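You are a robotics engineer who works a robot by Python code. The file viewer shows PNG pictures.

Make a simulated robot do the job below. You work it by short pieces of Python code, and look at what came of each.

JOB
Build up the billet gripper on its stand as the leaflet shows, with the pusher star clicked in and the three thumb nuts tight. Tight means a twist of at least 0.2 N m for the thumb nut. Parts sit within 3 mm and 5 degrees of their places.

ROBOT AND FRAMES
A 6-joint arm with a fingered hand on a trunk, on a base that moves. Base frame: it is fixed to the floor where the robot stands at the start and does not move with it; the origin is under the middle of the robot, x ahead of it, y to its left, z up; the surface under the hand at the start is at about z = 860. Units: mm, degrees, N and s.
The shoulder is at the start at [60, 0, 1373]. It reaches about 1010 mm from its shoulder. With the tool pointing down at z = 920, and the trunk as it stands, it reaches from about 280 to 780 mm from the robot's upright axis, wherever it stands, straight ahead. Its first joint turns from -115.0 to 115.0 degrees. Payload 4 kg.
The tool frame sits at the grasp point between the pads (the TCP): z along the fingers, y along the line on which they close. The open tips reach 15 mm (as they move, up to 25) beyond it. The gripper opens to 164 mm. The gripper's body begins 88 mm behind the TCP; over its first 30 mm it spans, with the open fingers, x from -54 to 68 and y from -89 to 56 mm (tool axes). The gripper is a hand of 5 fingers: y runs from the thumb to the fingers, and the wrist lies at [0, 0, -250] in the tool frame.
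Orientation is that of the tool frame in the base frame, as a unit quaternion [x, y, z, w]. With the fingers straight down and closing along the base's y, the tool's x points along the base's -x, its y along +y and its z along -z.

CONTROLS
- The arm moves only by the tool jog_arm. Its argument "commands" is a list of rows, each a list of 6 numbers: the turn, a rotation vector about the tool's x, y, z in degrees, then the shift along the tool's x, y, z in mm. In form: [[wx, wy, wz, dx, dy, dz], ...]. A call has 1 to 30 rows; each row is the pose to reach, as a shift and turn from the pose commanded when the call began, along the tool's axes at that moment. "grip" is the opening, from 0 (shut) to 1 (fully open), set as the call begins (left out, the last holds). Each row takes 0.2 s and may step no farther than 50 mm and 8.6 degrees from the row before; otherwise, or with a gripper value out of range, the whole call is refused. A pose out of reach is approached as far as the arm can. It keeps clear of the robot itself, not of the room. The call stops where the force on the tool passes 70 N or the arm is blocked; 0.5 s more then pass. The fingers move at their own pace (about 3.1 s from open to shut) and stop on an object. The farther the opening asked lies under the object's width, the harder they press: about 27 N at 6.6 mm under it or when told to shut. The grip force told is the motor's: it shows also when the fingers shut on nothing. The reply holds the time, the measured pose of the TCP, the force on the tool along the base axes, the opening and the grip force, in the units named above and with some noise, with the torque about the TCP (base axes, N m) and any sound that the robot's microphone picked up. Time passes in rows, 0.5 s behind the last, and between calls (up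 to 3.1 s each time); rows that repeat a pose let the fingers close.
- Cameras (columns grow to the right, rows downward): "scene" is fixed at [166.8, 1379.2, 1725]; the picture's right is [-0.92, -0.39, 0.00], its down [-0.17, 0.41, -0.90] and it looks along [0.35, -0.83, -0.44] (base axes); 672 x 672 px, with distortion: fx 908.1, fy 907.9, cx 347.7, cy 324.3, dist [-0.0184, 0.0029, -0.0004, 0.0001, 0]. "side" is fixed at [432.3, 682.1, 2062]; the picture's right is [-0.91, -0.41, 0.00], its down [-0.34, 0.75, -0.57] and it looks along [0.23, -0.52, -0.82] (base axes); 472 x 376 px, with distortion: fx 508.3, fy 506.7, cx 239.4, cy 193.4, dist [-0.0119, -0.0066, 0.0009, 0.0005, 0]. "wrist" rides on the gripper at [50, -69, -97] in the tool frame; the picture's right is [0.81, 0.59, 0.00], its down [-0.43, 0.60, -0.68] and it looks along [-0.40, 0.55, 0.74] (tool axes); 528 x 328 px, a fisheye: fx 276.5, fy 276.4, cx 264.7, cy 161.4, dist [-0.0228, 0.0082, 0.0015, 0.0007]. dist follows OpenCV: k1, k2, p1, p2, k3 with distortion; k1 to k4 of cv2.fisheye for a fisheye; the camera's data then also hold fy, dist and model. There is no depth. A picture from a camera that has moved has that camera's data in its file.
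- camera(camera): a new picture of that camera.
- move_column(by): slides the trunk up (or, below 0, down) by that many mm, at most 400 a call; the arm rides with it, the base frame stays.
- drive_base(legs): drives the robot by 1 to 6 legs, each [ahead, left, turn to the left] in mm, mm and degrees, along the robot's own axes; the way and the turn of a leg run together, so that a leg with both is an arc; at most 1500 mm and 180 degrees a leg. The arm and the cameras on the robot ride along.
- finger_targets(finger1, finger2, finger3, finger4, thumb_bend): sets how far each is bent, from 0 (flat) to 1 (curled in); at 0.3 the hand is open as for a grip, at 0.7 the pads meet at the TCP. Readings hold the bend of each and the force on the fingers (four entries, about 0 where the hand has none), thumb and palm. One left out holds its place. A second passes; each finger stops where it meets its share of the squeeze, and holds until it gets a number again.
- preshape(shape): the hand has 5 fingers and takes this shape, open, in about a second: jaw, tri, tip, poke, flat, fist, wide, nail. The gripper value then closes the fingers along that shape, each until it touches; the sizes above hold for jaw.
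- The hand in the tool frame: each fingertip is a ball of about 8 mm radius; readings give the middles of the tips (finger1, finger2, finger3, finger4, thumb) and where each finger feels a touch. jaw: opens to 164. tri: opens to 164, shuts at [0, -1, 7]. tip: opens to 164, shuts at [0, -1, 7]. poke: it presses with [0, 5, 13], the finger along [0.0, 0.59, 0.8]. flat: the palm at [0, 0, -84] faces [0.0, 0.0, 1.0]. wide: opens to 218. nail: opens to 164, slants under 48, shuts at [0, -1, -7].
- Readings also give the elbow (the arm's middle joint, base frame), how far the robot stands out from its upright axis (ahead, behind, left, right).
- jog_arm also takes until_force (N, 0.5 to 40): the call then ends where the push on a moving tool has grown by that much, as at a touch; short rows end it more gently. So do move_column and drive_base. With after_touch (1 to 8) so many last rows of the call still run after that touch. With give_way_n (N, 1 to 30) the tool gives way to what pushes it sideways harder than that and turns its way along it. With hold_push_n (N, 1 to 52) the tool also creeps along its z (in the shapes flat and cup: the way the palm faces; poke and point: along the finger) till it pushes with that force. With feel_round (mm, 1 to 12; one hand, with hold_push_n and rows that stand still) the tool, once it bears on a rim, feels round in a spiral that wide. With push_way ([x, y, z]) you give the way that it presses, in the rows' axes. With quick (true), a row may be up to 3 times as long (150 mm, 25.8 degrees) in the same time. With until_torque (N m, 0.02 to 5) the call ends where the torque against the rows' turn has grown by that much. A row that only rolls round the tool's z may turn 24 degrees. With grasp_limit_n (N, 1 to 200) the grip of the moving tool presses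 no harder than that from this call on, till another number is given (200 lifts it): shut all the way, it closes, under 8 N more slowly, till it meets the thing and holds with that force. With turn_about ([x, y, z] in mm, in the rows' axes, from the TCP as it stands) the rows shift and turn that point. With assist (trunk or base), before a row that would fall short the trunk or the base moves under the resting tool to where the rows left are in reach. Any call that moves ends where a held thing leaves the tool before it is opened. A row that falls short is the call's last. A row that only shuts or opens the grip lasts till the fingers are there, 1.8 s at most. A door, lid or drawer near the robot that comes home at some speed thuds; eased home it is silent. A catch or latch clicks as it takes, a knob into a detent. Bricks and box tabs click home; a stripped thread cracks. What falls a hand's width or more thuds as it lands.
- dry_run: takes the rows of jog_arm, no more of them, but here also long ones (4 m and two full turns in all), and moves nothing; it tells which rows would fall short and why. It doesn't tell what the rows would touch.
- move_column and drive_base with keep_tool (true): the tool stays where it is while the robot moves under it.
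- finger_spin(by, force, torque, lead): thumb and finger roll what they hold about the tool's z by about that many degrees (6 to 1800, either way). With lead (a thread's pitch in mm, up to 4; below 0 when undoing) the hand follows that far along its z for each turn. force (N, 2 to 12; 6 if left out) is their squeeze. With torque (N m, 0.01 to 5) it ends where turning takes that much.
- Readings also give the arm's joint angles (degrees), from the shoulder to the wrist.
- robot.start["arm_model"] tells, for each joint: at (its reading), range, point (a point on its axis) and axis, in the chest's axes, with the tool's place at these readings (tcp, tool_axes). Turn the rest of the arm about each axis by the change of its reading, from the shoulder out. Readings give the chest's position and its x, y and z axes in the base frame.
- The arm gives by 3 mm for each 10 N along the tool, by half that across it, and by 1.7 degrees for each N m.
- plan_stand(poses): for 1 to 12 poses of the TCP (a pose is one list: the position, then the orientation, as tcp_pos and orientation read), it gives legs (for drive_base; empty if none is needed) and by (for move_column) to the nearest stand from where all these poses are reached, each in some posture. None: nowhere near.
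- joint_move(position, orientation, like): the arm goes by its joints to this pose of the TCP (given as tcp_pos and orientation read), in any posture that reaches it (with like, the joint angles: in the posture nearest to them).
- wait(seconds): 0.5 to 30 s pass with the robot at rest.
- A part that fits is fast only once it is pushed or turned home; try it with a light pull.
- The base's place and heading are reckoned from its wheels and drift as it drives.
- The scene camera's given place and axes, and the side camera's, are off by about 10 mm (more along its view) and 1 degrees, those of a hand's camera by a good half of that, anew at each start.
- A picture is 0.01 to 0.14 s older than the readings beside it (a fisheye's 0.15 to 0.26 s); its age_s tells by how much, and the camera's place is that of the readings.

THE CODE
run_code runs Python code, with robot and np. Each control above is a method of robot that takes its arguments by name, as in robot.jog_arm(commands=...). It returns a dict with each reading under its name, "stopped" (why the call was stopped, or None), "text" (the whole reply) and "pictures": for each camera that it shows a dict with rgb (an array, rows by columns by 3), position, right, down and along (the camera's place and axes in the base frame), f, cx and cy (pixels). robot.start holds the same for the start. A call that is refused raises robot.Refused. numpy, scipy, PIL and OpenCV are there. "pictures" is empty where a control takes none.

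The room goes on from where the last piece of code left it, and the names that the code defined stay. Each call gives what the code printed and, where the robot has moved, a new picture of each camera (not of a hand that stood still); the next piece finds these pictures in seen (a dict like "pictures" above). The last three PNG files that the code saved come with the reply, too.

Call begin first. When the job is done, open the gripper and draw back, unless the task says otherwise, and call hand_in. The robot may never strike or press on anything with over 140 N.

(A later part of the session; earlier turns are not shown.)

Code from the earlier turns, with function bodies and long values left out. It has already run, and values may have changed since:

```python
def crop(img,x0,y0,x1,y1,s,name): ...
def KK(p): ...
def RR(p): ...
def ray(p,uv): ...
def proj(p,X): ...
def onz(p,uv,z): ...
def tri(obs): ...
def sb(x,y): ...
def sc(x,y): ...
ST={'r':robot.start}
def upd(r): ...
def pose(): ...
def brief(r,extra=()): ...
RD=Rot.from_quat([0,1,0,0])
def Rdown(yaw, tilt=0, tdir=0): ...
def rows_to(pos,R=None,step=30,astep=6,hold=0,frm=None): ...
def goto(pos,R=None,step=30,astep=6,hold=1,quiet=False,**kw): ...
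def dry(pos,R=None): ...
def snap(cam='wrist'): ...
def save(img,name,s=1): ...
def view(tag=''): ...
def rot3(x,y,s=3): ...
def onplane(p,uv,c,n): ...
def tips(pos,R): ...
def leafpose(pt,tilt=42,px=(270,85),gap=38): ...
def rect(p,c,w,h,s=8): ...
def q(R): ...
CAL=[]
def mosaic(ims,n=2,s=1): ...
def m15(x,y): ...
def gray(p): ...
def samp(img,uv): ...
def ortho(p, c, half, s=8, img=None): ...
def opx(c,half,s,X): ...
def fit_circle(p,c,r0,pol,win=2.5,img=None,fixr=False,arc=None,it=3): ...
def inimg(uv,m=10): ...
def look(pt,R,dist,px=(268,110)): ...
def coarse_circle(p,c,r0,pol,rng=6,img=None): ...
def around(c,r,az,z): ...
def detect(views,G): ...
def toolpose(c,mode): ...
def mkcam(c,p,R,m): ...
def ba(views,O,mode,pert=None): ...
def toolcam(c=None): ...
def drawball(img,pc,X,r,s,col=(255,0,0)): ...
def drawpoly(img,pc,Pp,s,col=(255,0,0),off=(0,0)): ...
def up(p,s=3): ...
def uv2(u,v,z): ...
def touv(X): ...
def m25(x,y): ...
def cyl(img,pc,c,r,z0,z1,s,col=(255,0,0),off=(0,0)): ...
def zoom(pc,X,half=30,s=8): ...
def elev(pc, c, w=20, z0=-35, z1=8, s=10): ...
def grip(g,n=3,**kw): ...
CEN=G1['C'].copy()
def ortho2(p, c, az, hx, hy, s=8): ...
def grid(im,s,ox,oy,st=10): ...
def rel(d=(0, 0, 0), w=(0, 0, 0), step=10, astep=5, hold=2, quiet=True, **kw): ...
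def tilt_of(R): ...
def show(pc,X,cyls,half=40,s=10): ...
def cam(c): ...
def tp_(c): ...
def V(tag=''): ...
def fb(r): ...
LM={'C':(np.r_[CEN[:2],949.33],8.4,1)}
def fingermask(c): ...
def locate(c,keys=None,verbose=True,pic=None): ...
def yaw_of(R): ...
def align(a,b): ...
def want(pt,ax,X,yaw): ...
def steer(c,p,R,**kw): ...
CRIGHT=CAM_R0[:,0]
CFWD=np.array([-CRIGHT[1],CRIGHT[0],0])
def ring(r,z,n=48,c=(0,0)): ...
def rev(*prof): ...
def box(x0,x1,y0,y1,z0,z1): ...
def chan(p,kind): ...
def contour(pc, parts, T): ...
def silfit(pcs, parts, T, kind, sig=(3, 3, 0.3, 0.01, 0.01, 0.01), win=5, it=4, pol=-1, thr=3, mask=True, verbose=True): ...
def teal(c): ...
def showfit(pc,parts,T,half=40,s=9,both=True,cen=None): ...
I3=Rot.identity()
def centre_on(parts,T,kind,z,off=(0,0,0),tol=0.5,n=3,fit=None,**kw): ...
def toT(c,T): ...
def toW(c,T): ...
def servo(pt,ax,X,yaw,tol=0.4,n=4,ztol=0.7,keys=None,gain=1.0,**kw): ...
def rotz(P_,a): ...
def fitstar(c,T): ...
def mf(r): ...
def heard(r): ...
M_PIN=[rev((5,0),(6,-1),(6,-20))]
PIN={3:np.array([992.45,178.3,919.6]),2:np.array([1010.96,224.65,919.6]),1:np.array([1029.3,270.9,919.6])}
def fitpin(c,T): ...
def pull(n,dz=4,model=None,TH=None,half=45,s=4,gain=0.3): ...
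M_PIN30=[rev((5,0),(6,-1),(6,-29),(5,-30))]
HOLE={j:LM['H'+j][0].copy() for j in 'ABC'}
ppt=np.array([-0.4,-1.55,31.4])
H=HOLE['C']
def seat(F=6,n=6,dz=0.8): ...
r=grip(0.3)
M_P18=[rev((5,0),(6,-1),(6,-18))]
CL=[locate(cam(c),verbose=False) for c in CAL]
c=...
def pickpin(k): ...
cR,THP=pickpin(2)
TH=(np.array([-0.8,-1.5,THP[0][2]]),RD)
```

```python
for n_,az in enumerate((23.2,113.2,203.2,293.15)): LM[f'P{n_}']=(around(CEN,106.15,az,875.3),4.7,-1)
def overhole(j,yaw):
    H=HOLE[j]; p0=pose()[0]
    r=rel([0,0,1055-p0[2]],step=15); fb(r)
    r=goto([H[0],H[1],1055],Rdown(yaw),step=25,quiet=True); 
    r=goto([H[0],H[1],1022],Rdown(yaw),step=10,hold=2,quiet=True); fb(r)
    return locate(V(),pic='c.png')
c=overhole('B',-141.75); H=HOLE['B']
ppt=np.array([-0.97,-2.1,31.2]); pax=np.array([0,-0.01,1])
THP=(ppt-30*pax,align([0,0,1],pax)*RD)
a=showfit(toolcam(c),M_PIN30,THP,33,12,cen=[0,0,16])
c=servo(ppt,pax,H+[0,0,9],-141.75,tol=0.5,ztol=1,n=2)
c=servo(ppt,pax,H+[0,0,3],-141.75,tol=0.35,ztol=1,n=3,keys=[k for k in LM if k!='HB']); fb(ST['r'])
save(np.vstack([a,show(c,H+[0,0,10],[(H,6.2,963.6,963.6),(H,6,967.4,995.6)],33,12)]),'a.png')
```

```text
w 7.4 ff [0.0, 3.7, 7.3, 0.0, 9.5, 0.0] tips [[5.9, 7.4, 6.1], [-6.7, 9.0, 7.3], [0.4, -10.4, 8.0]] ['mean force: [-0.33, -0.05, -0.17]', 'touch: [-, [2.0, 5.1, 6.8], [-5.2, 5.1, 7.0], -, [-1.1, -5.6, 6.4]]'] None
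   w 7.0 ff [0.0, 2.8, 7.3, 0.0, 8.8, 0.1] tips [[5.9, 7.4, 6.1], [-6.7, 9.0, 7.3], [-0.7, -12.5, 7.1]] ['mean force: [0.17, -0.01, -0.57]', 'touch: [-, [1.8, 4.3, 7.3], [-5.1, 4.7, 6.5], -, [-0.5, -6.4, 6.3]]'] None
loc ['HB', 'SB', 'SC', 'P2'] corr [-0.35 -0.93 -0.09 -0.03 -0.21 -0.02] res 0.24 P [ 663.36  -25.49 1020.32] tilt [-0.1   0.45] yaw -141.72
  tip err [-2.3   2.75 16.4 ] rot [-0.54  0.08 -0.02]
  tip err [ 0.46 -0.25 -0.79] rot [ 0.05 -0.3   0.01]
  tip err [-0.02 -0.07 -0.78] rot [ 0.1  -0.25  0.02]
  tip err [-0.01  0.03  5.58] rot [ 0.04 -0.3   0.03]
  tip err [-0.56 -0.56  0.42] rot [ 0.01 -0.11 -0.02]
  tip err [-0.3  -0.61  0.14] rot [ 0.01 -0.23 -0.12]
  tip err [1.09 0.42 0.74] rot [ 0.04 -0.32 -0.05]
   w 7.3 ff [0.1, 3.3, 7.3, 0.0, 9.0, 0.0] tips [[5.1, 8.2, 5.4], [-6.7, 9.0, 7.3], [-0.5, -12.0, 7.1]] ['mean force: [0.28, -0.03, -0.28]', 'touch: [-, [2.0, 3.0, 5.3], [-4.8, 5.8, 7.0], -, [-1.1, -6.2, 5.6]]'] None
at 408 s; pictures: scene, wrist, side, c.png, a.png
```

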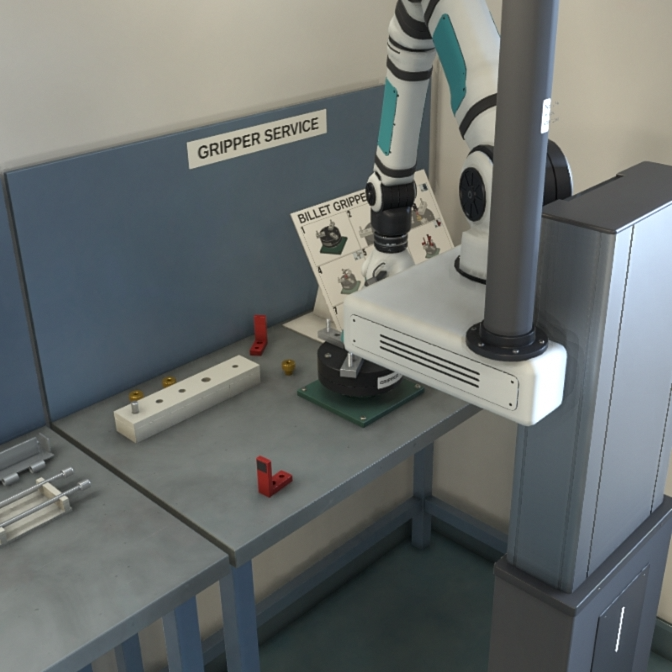

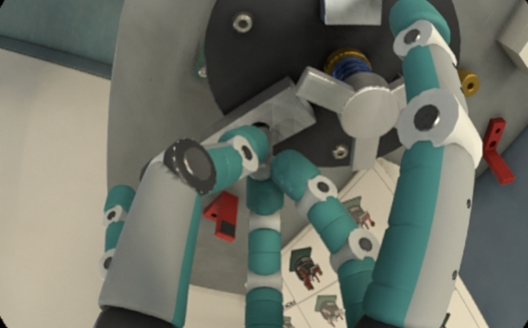

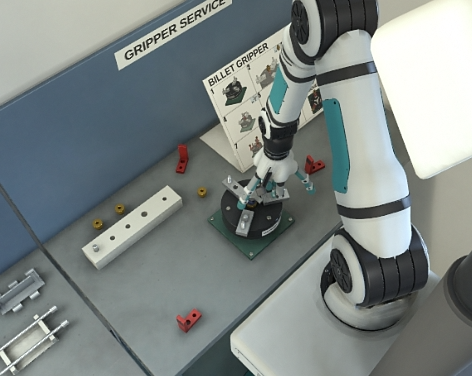

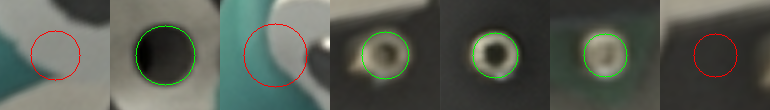

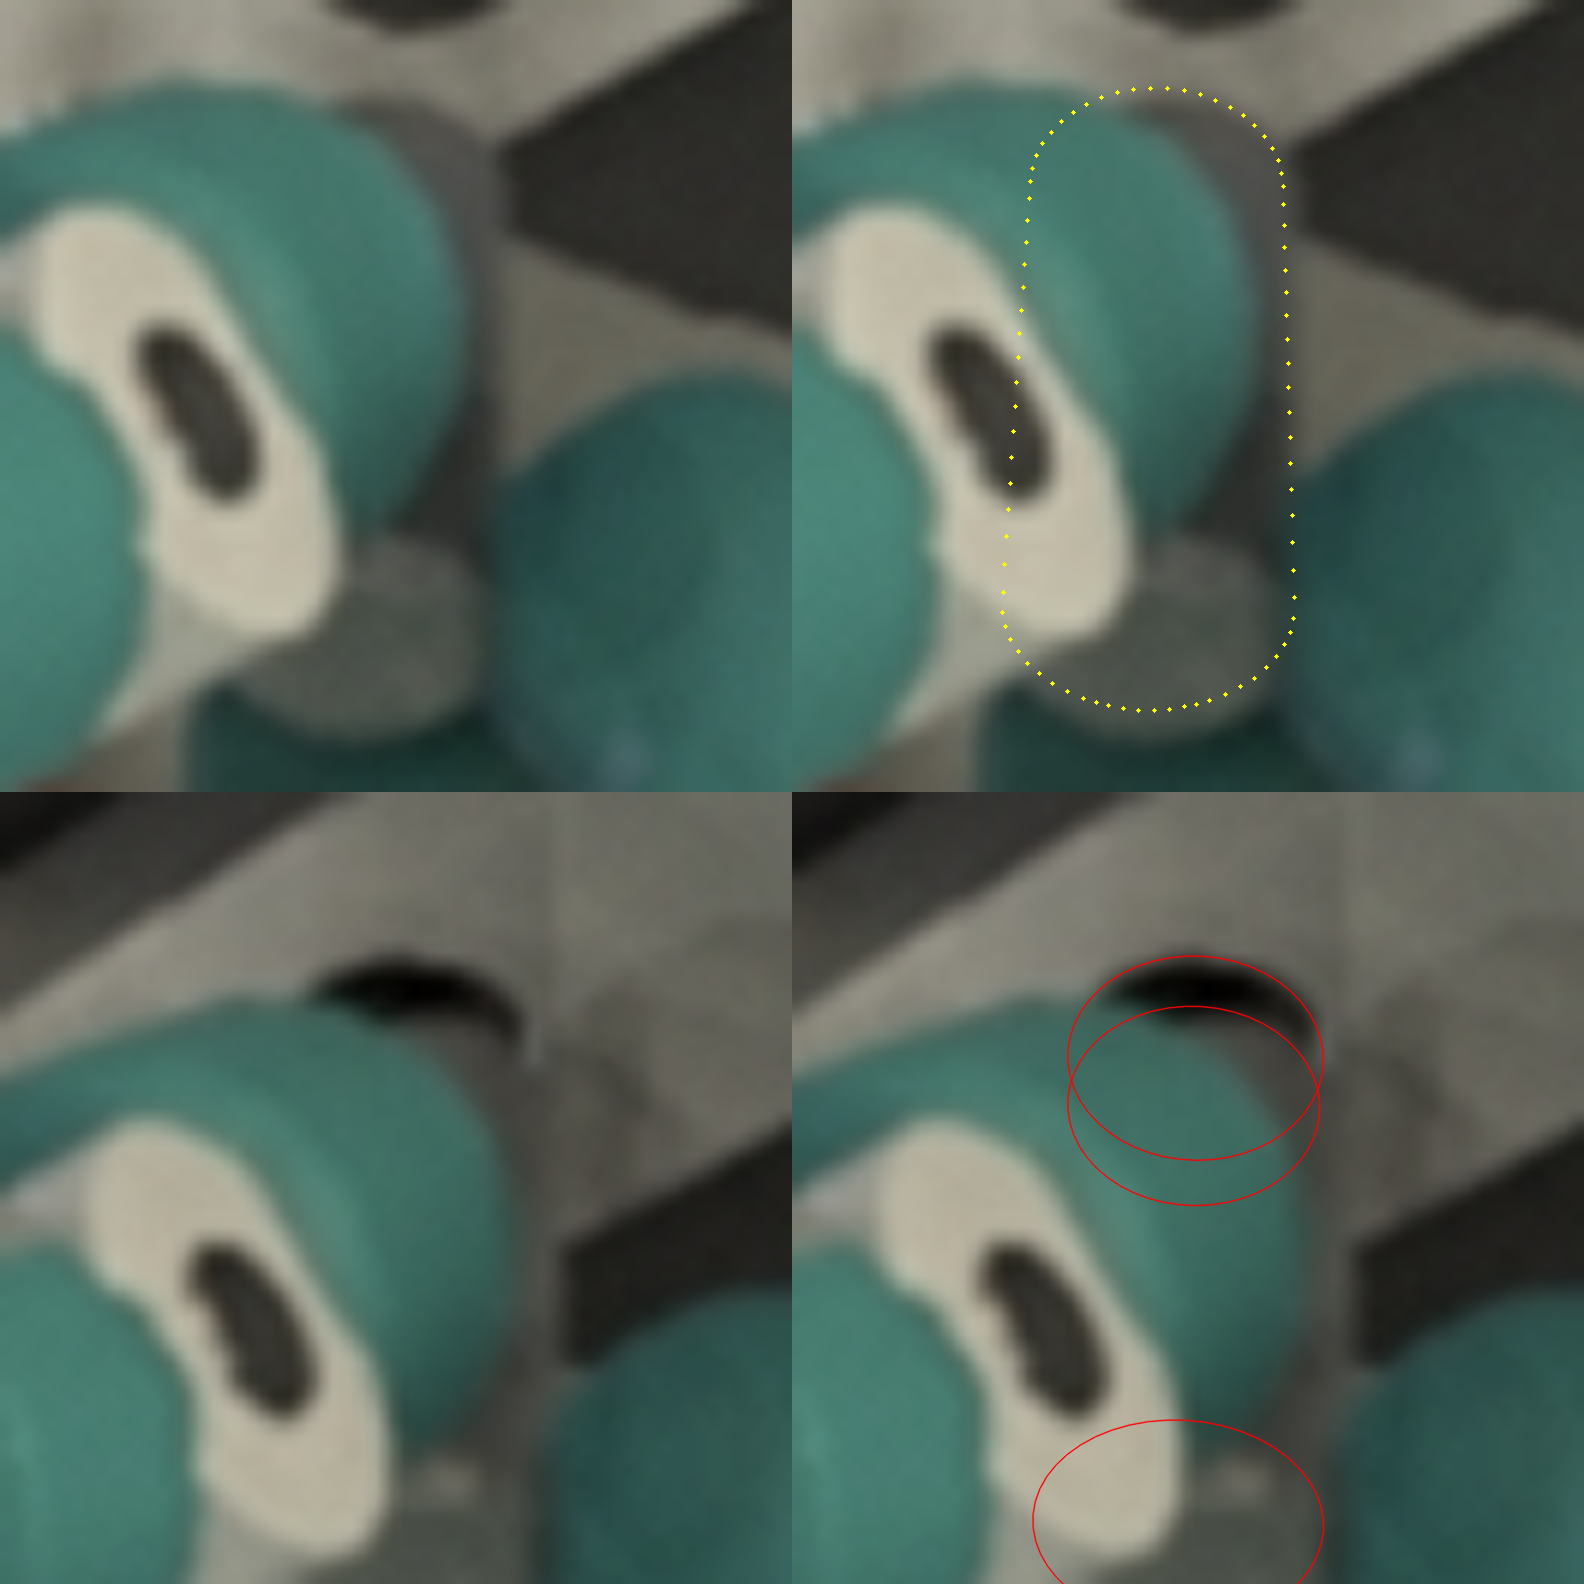

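```python
ppt=np.array([-0.97,-2.1,31.2])+0.75*CRIGHT+0.5*CFWD; print(ppt)
r=rel([-1.2,-0.1,-1]); KB=[k for k in LM if k!='HB']
c=locate(V(),keys=KB); e=c['P']+c['RT'].apply(ppt)-H; print(e)
save(show(c,H+[0,0,10],[(H,6.2,963.6,963.6),(H,6,964.4+e[2],992.6+e[2])],36,11),'a.png')
```

```text
[-0.66 -1.25 31.2 ]
loc ['SB', 'SC'] corr [-0.28 -0.47 -0.15  0.    0.02  0.03] res 0.04 P [665.76 -27.74 997.75] tilt [0.47 0.01] yaw -141.67
[ 0.64 -0.26  2.92]
at 409 s; pictures: scene, wrist, side, a.png
```

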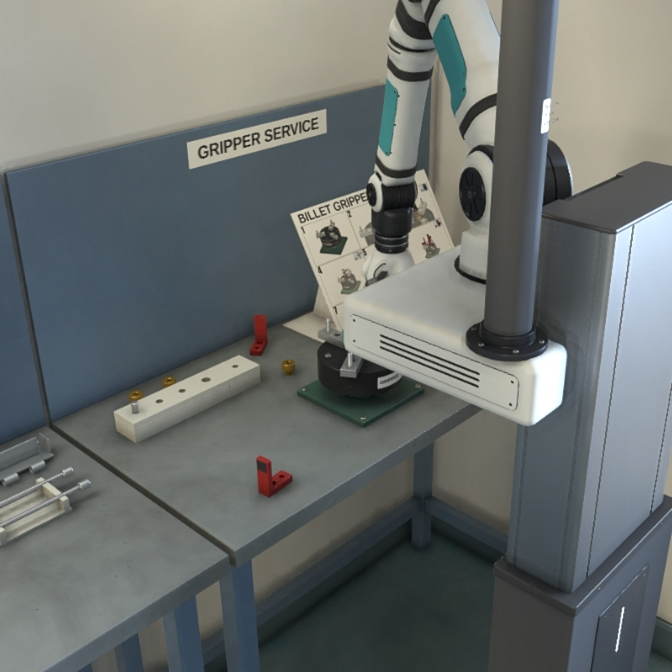

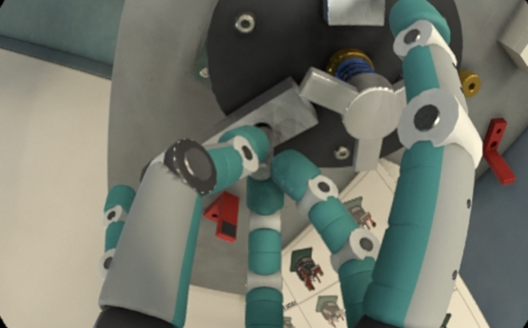

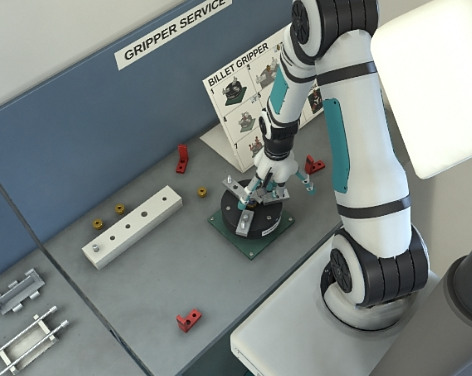

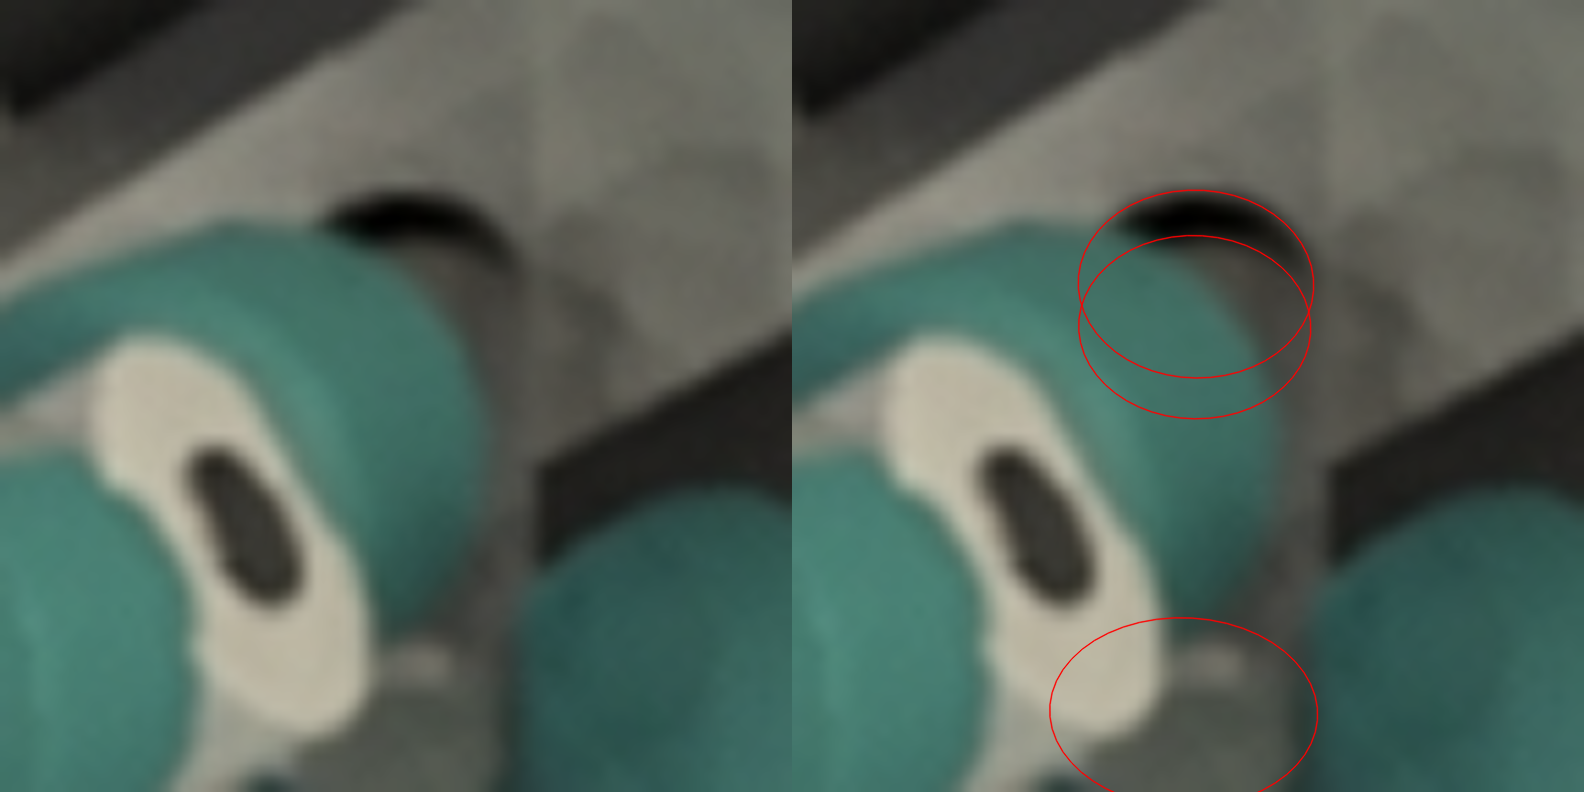

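```python
r=rel([-0.6,0.2,-0.8])
r=rel([0,0,-17],step=1,until_force=3,quiet=False); fb(r)
c=locate(V(),keys=KB); e=c['P']+c['RT'].apply(ppt)-H; print('tip',e)
if e[2]<-10:
    seat()
    r=grip(0.11,n=5); fb(r)
    r=rel([0,0,45],step=5,until_force=4); r=grip(0.3)
    LM.pop('HB',None); c=locate(V())
save(showfit(c,M_P18,(H+[0,0,18],I3),30,12),'a.png')
```

```text
t=413.8 pos=[665.8, -26.6, 983.4] q=[0.945, 0.328, -0.001, 0.004] F=[0.7, -0.9, 0.5] T=[0.01, 0.03, -0.01] w=6.8 ff=9.1 stop=stopped in row 16: the force on the tool changed by as much as was asked; the commanded pose now lies on the row's line, as far along as the tool got touch: [-, [1.6, 3.6, 7.1], [-4.9, 4.6, 7.0], -, [-1.4, -6.2, 7.1]] | joints allow a turn about the tool's z of: [170.0, -170.0] | stopped in row 16: the force on the tool changed by as much as was asked; the commanded pose now lies on the row's line, as far along as the tool got
   w 6.8 ff [0.0, 2.9, 8.0, 0.0, 9.4, 0.0] tips [[6.2, 8.6, 6.1], [-7.3, 10.4, 7.5], [-0.2, -12.4, 6.9]] ['touch: [-, [1.6, 3.6, 7.1], [-4.9, 4.6, 7.0], -, [-1.4, -6.2, 7.1]]'] stopped in row 16: the force on the tool changed by as much as was asked; the commanded pose now lies on the row's line, as far along as the tool got
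loc ['SA', 'SC'] corr [-0.42  0.47 -0.28 -0.    0.02  0.03] res 0.01 P [665.25 -26.85 982.89] tilt [ 0.45 -0.02] yaw -141.69
tip [  0.11   0.64 -11.95]
  down [665.8, -26.9, 983.2] [0.21 1.21 1.82] [] 6.8
  down [665.8, -26.8, 982.9] [0.36 0.82 4.64] [] 7.0
  down [666.9, -27.2, 982.1] [-0.01  0.12  5.21] [] 7.0
  down [667.2, -27.5, 981.6] [0.02 1.5  7.37] [] 6.5
   w 17.7 ff [0.0, 0.0, 0.0, 0.0, 0.0, 0.0] tips [[9.7, 13.7, 5.7], [-10.0, 13.3, 6.4], [0.5, -17.3, 6.7]] ['mean force: [0.12, -0.05, 0.54]'] None
loc ['HA', 'SA', 'SB', 'SC', 'P2'] corr [-1.21 -0.19  0.19  0.   -0.07 -0.02] res 0.25 P [ 665.03  -27.49 1025.88] tilt [0.5  0.09] yaw -141.71
at 425 s; pictures: scene, wrist, side, a.png
```

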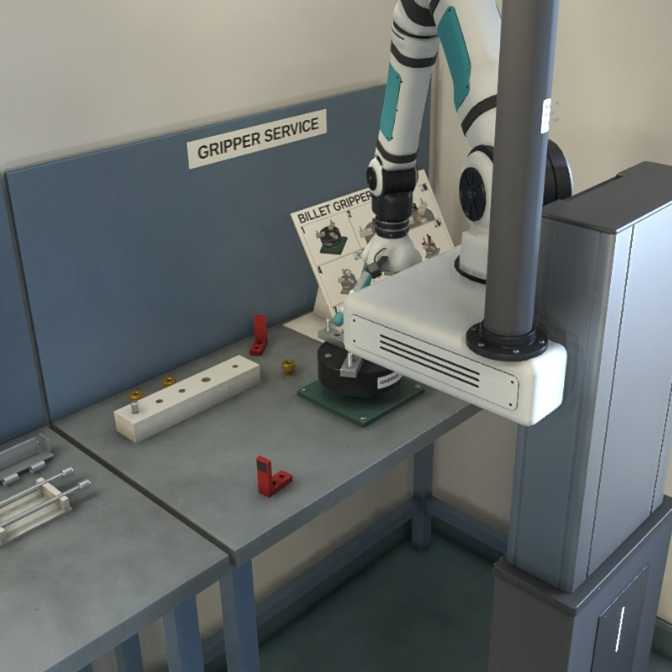

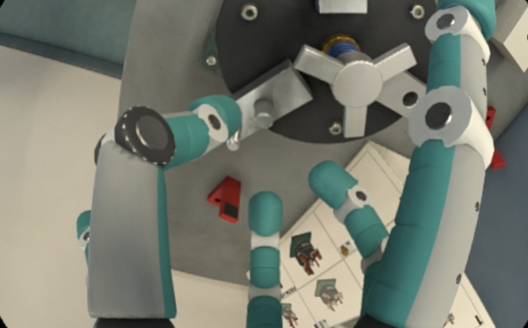

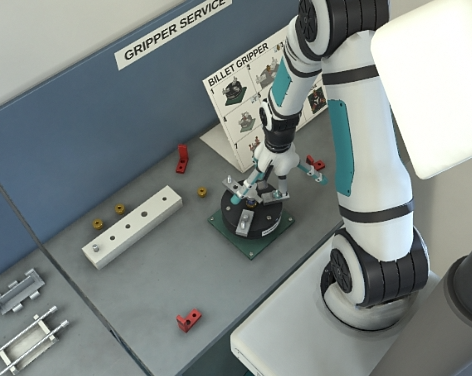

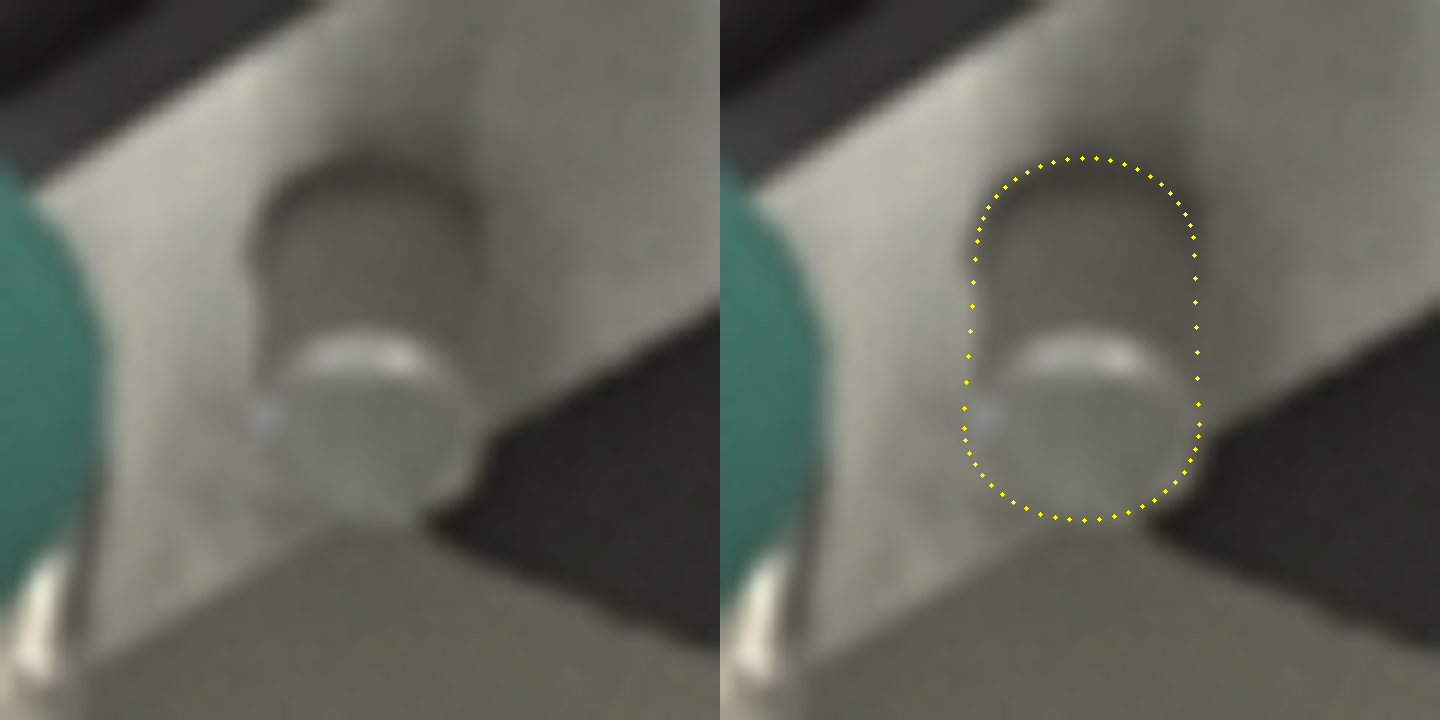

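```python
cR,THP=pickpin(1)
if ST['r']['grip_width']>3 and ST['r']['grip_width']<10:
    c=overhole('A',-201.75); H=HOLE['A']
    TH=(np.array([-0.8,-1.5,1.2]),RD)
    save(np.vstack([showfit(toolcam(x),M_PIN30,TH,33,12,cen=[0,0,16]) for x in (cR,c)]),'a.png')
```

```text
[1029.39  270.75  920.54]
  err [  0.63   0.76 -23.46] P [1029.72  269.58  944.96]
  err [-0.13  0.72 -0.85] P [1030.57  271.2   922.35]
  err [ 0.6  -0.85 -1.1 ] P [1030.63  271.89  922.6 ]
  err [0.   0.18 0.47] P [1030.46  270.63  921.03]
[ 0.17 -1.06  0.79]
   w 6.4 ff [0.0, 3.2, 4.5, 0.1, 6.9, 0.0] tips [[7.0, 9.8, 7.0], [-8.2, 10.9, 7.7], [-0.2, -10.1, 7.0]] ['mean force: [-0.4, -0.02, 0.21]', 'touch: [-, [3.5, 5.1, 6.7], [-3.3, 6.2, 7.8], -, [0.0, -5.3, 7.5]]'] None
   w 6.4 ff [0.0, 3.4, 4.6, 0.0, 6.7, 0.1] tips [[7.0, 9.8, 7.0], [-8.2, 10.9, 7.7], [-0.2, -10.1, 7.0]] ['mean force: [-0.55, 0.27, -0.6]', 'touch: [-, [2.8, 6.4, 6.2], [-4.1, 5.3, 6.0], -, [0.5, -4.8, 7.3]]'] None
   w 6.4 ff [0.0, 3.6, 4.7, 0.0, 6.5, 0.0] tips [[7.0, 9.8, 7.0], [-8.2, 10.9, 7.7], [-0.2, -10.1, 7.0]] ['mean force: [-0.09, -0.41, -0.56]', 'touch: [-, [2.8, 6.5, 5.7], [-3.6, 6.0, 6.8], -, [-0.2, -4.5, 6.6]]'] None
   w 6.4 ff [0.1, 3.4, 5.0, 0.1, 6.4, 0.0] tips [[7.0, 9.8, 7.0], [-8.2, 10.9, 7.7], [-0.2, -10.1, 7.0]] ['mean force: [0.21, -0.19, -0.08]', 'touch: [-, [2.9, 5.5, 6.9], [-4.4, 6.5, 7.2], -, [-0.4, -5.0, 6.7]]'] None
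   w 6.4 ff [0.0, 3.4, 5.2, 0.1, 6.3, 0.1] tips [[5.5, 9.5, 7.2], [-8.2, 10.9, 7.7], [-0.2, -10.1, 7.0]] ['mean force: [0.0, -0.23, -0.5]', 'touch: [-, [1.8, 5.8, 6.5], [-4.6, 5.5, 6.9], -, [0.2, -5.9, 7.0]]'] None
[1031.57  272.14  940.88]
   w 6.4 ff [0.0, 3.8, 4.6, 0.0, 6.3, 0.0] tips [[7.0, 9.6, 6.7], [-8.2, 10.9, 7.7], [-0.2, -10.1, 7.0]] ['mean force: [-0.12, 0.1, -0.1]', 'touch: [-, [3.2, 5.9, 5.6], [-3.7, 5.7, 6.3], -, [1.0, -4.4, 7.2]]'] None
   w 6.6 ff [0.0, 4.0, 6.1, 0.0, 7.8, 0.1] tips [[6.9, 10.5, 5.8], [-7.9, 9.9, 7.4], [-0.2, -10.1, 7.0]] ['mean force: [0.38, 0.13, -0.46]', 'touch: [-, [2.8, 5.8, 6.5], [-4.1, 6.7, 6.4], -, [0.2, -5.4, 7.4]]'] None
loc ['HA', 'SA', 'P3'] corr [-0.64 -0.32  0.24 -0.06  0.08 -0.04] res 0.12 P [ 766.55  -12.22 1022.82] tilt [-0.15  0.1 ] yaw -202.18
at 452 s; pictures: scene, wrist, side, b.png, c.png, a.png
```

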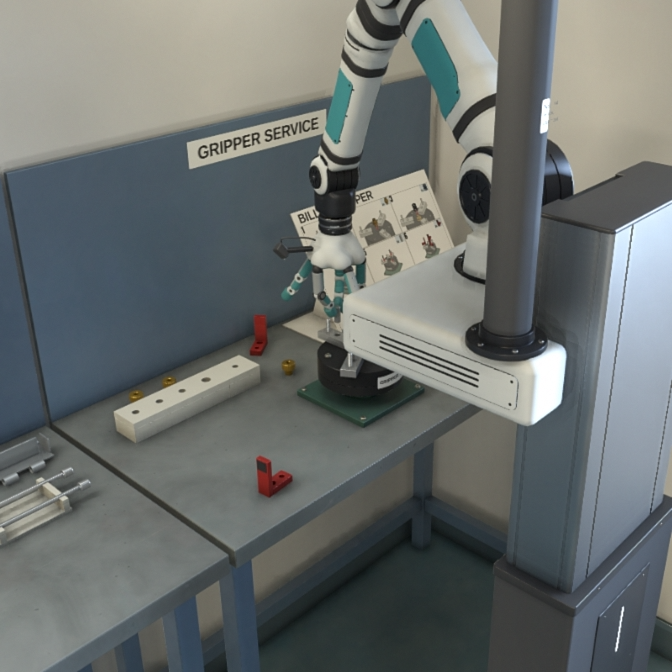

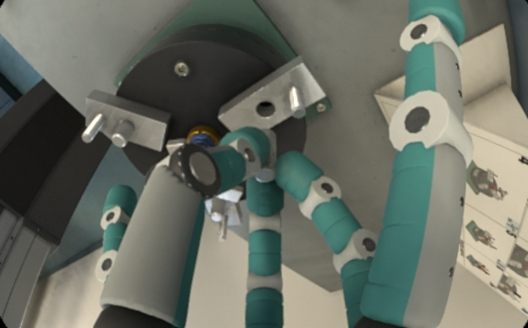

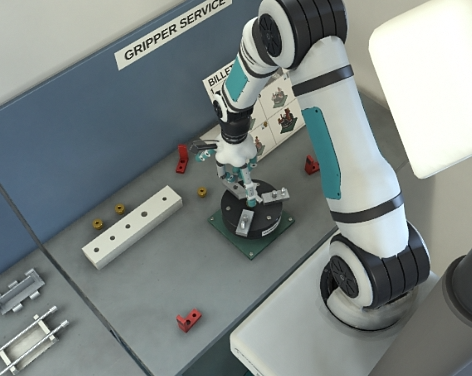

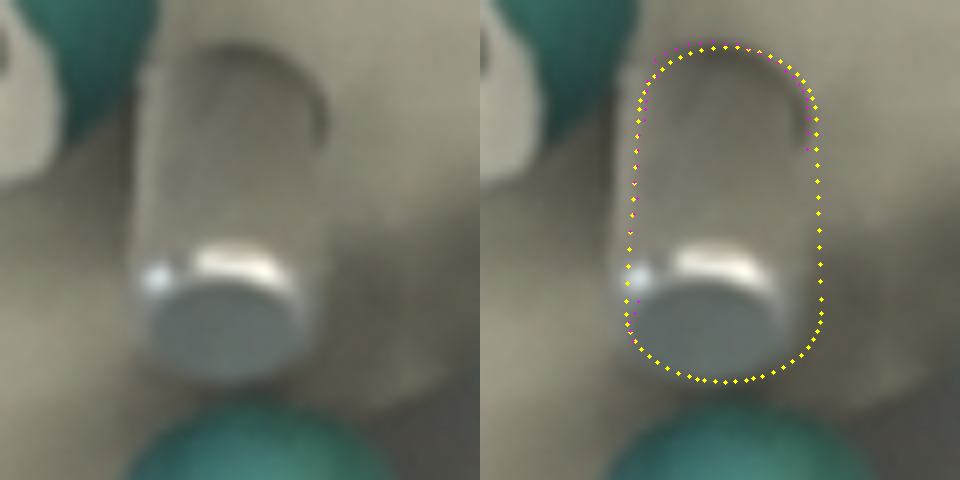

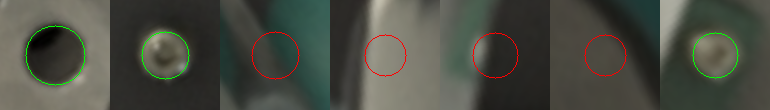

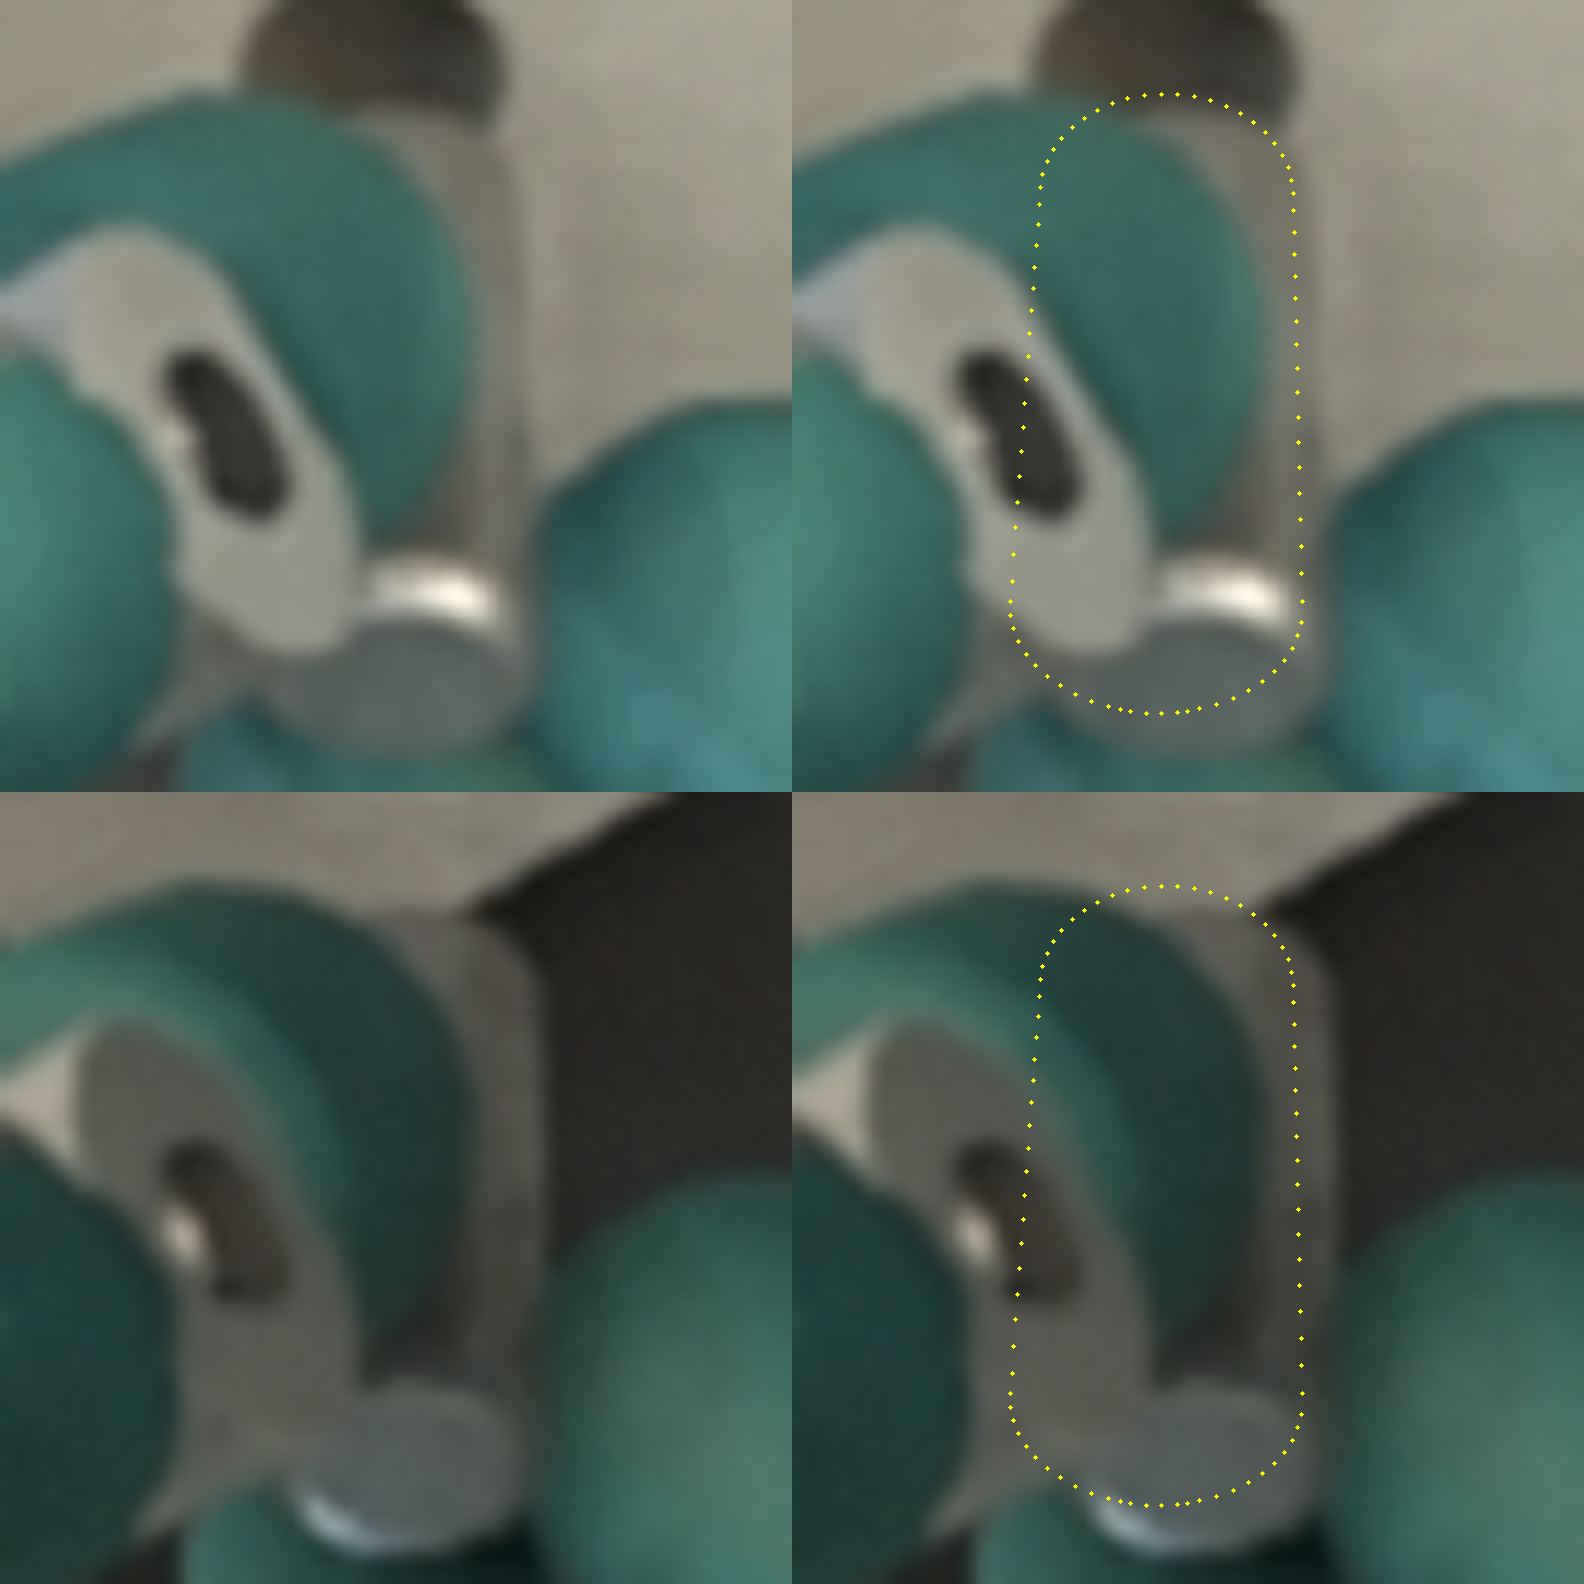

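```python
ppt=np.array([-0.8,-1.5,31.0])+2.0*CRIGHT+1.3*CFWD; pax=np.array([0,0,1])+0.018*CRIGHT-0.01*CFWD
KB=[k for k in LM if k!='HA']
c=servo(ppt,pax,H+[0,0,9],-201.75,tol=0.5,ztol=1,n=2,gain=0.8)
c=servo(ppt,pax,H+[0,0,3],-201.75,tol=0.4,ztol=1,n=3,keys=KB,gain=0.7); fb(ST['r'])
e=c['P']+c['RT'].apply(ppt)-H
save(show(c,H+[0,0,12],[(H,6.2,963.6,963.6),(H,6,964.4+e[2],992.6+e[2])],36,11),'a.png')
```

```text
tip err [-0.5  -0.62 19.14] rot [0.37 1.19 0.39]
  tip err [-0.35 -0.36  0.46] rot [ 0.03  0.37 -0.08]
  tip err [-0.3  -0.33  0.82] rot [ 0.06  0.29 -0.11]
  tip err [-0.46 -0.28  6.34] rot [ 0.07  0.29 -0.17]
  tip err [ 0.09  0.56 -0.45] rot [ 0.05  0.36 -0.21]
  tip err [ 0.01  0.54 -0.4 ] rot [ 0.04  0.35 -0.21]
  tip err [ 0.12  0.06 -0.31] rot [ 0.04  0.35 -0.21]
   w 6.8 ff [0.1, 4.4, 6.2, 0.0, 7.8, 0.1] tips [[7.3, 10.2, 7.2], [-7.7, 11.7, 7.5], [-0.2, -10.1, 7.0]] ['mean force: [-0.29, -0.16, -0.11]', 'touch: [-, [2.9, 5.9, 6.1], [-4.4, 6.0, 5.4], -, [-0.5, -6.0, 7.7]]'] None
at 457 s; pictures: scene, wrist, side, a.png
```

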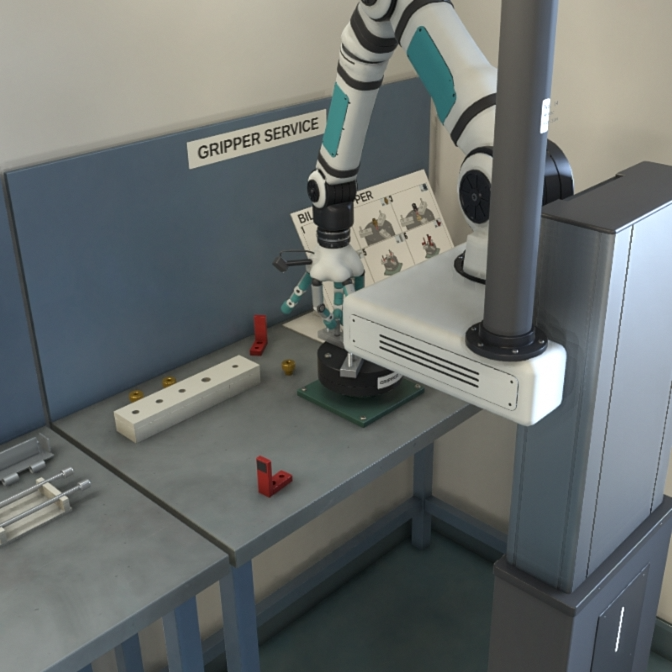

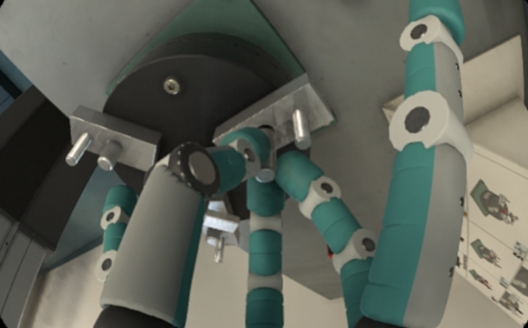

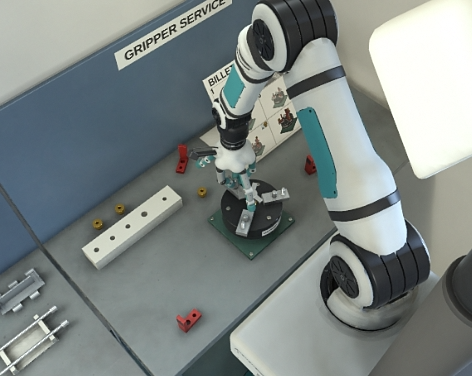

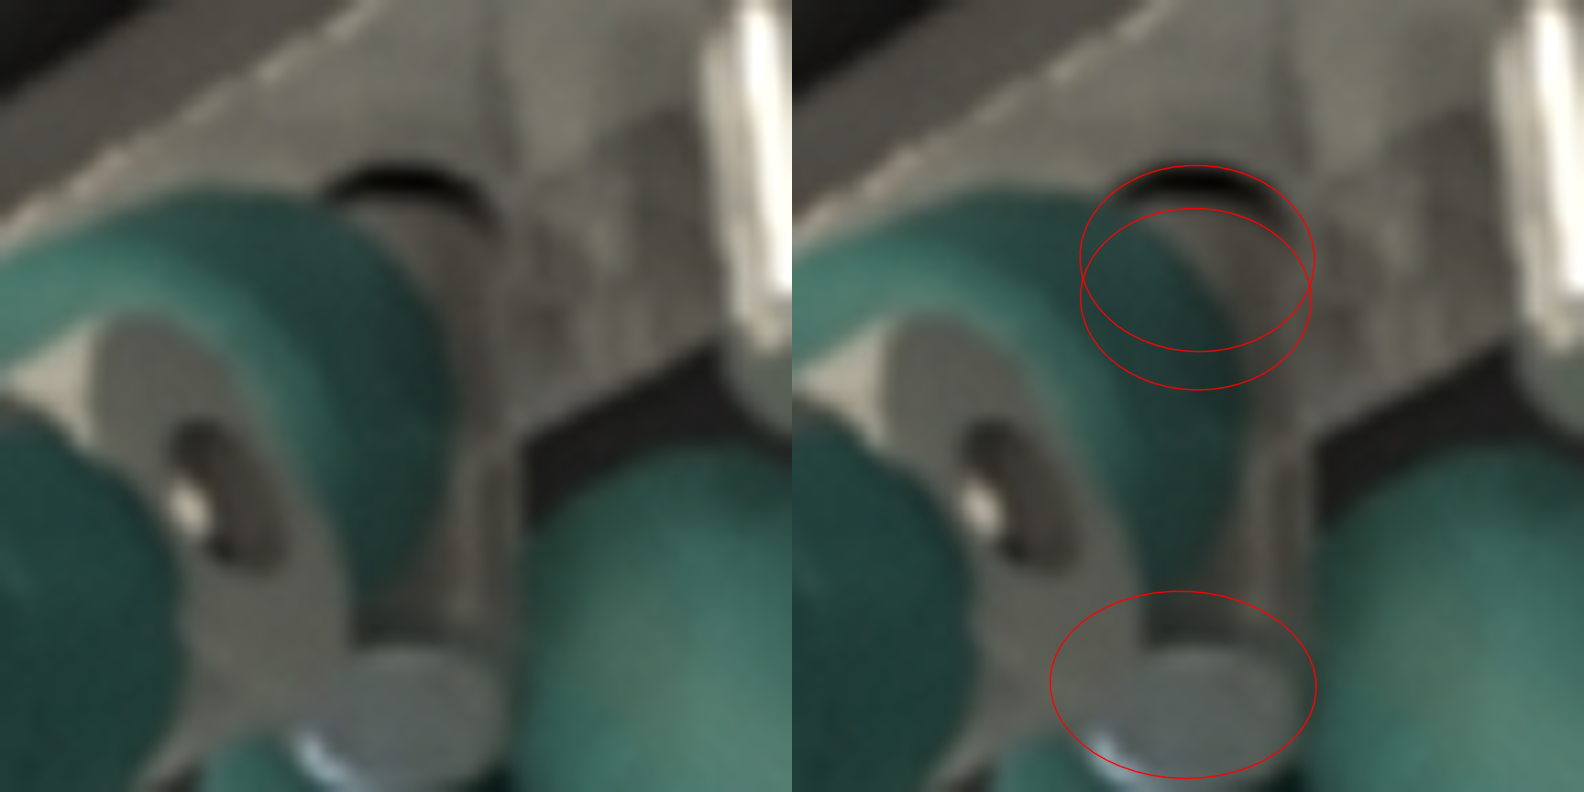

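```python
r=rel([0,0,-17.5],step=1,until_force=3,quiet=False); fb(r)
c=locate(V(),keys=KB); e=c['P']+c['RT'].apply(ppt)-H; print('tip',e)
if e[2]<-10:
    seat()
    r=grip(0.11,n=5); fb(r)
    r=rel([0,0,45],step=5,until_force=4); r=grip(0.3)
    LM.pop('HA',None); c=locate(V())
save(showfit(c,M_P18,(H+[0,0,18],I3),30,12),'a.png')
```

```text
t=461.8 pos=[768.6, -13.2, 981.7] q=[0.982, -0.187, -0.007, -0.003] F=[-0.8, 0.0, 0.5] T=[0.0, 0.0, 0.03] w=6.9 ff=9.0 stop=stopped in row 19: the force on the tool changed by as much as was asked; the commanded pose now lies on the row's line, as far along as the tool got touch: [-, [2.3, 5.5, 5.9], [-4.1, 6.4, 6.5], -, [0.7, -4.7, 8.0]] | joints allow a turn about the tool's z of: [100.0, -240.0] | stopped in row 19: the force on the tool changed by as much as was asked; the commanded pose now lies on the row's line, as far along as the tool got
   w 6.9 ff [0.0, 4.0, 7.7, 0.0, 9.4, 0.0] tips [[8.0, 9.3, 6.9], [-7.0, 10.6, 6.7], [0.2, -10.6, 7.1]] ['touch: [-, [2.3, 5.5, 5.9], [-4.1, 6.4, 6.5], -, [0.7, -4.7, 8.0]]'] stopped in row 19: the force on the tool changed by as much as was asked; the commanded pose now lies on the row's line, as far along as the tool got
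loc ['SA', 'P1'] corr [-0.09 -0.07  0.79  0.21 -0.09 -0.63] res 0.32 P [767.78 -12.76 982.62] tilt [-0.72 -0.61] yaw -202.24
tip [  0.37  -0.83 -12.01]
  down [768.3, -12.7, 981.5] [-0.07  0.2   2.08] [] 6.0
  down [768.3, -12.5, 981.7] [ 0.39 -0.13  4.19] [] 6.0
  down [768.3, -11.5, 981.2] [ 0.08 -0.25  6.3 ] [] 7.5
   w 18.0 ff [0.0, 0.0, 0.0, 0.0, 0.0, 0.1] tips [[9.8, 12.4, 6.0], [-9.9, 14.8, 6.9], [0.2, -17.0, 6.2]] ['mean force: [0.03, 0.1, 0.93]'] None
loc ['SA', 'P3'] corr [ 0.08  0.38  0.01 -0.01  0.02 -0.04] res 0.05 P [ 768.43  -12.   1026.54] tilt [-0.48 -0.68] yaw -201.64
at 473 s; pictures: scene, wrist, side, a.png
```

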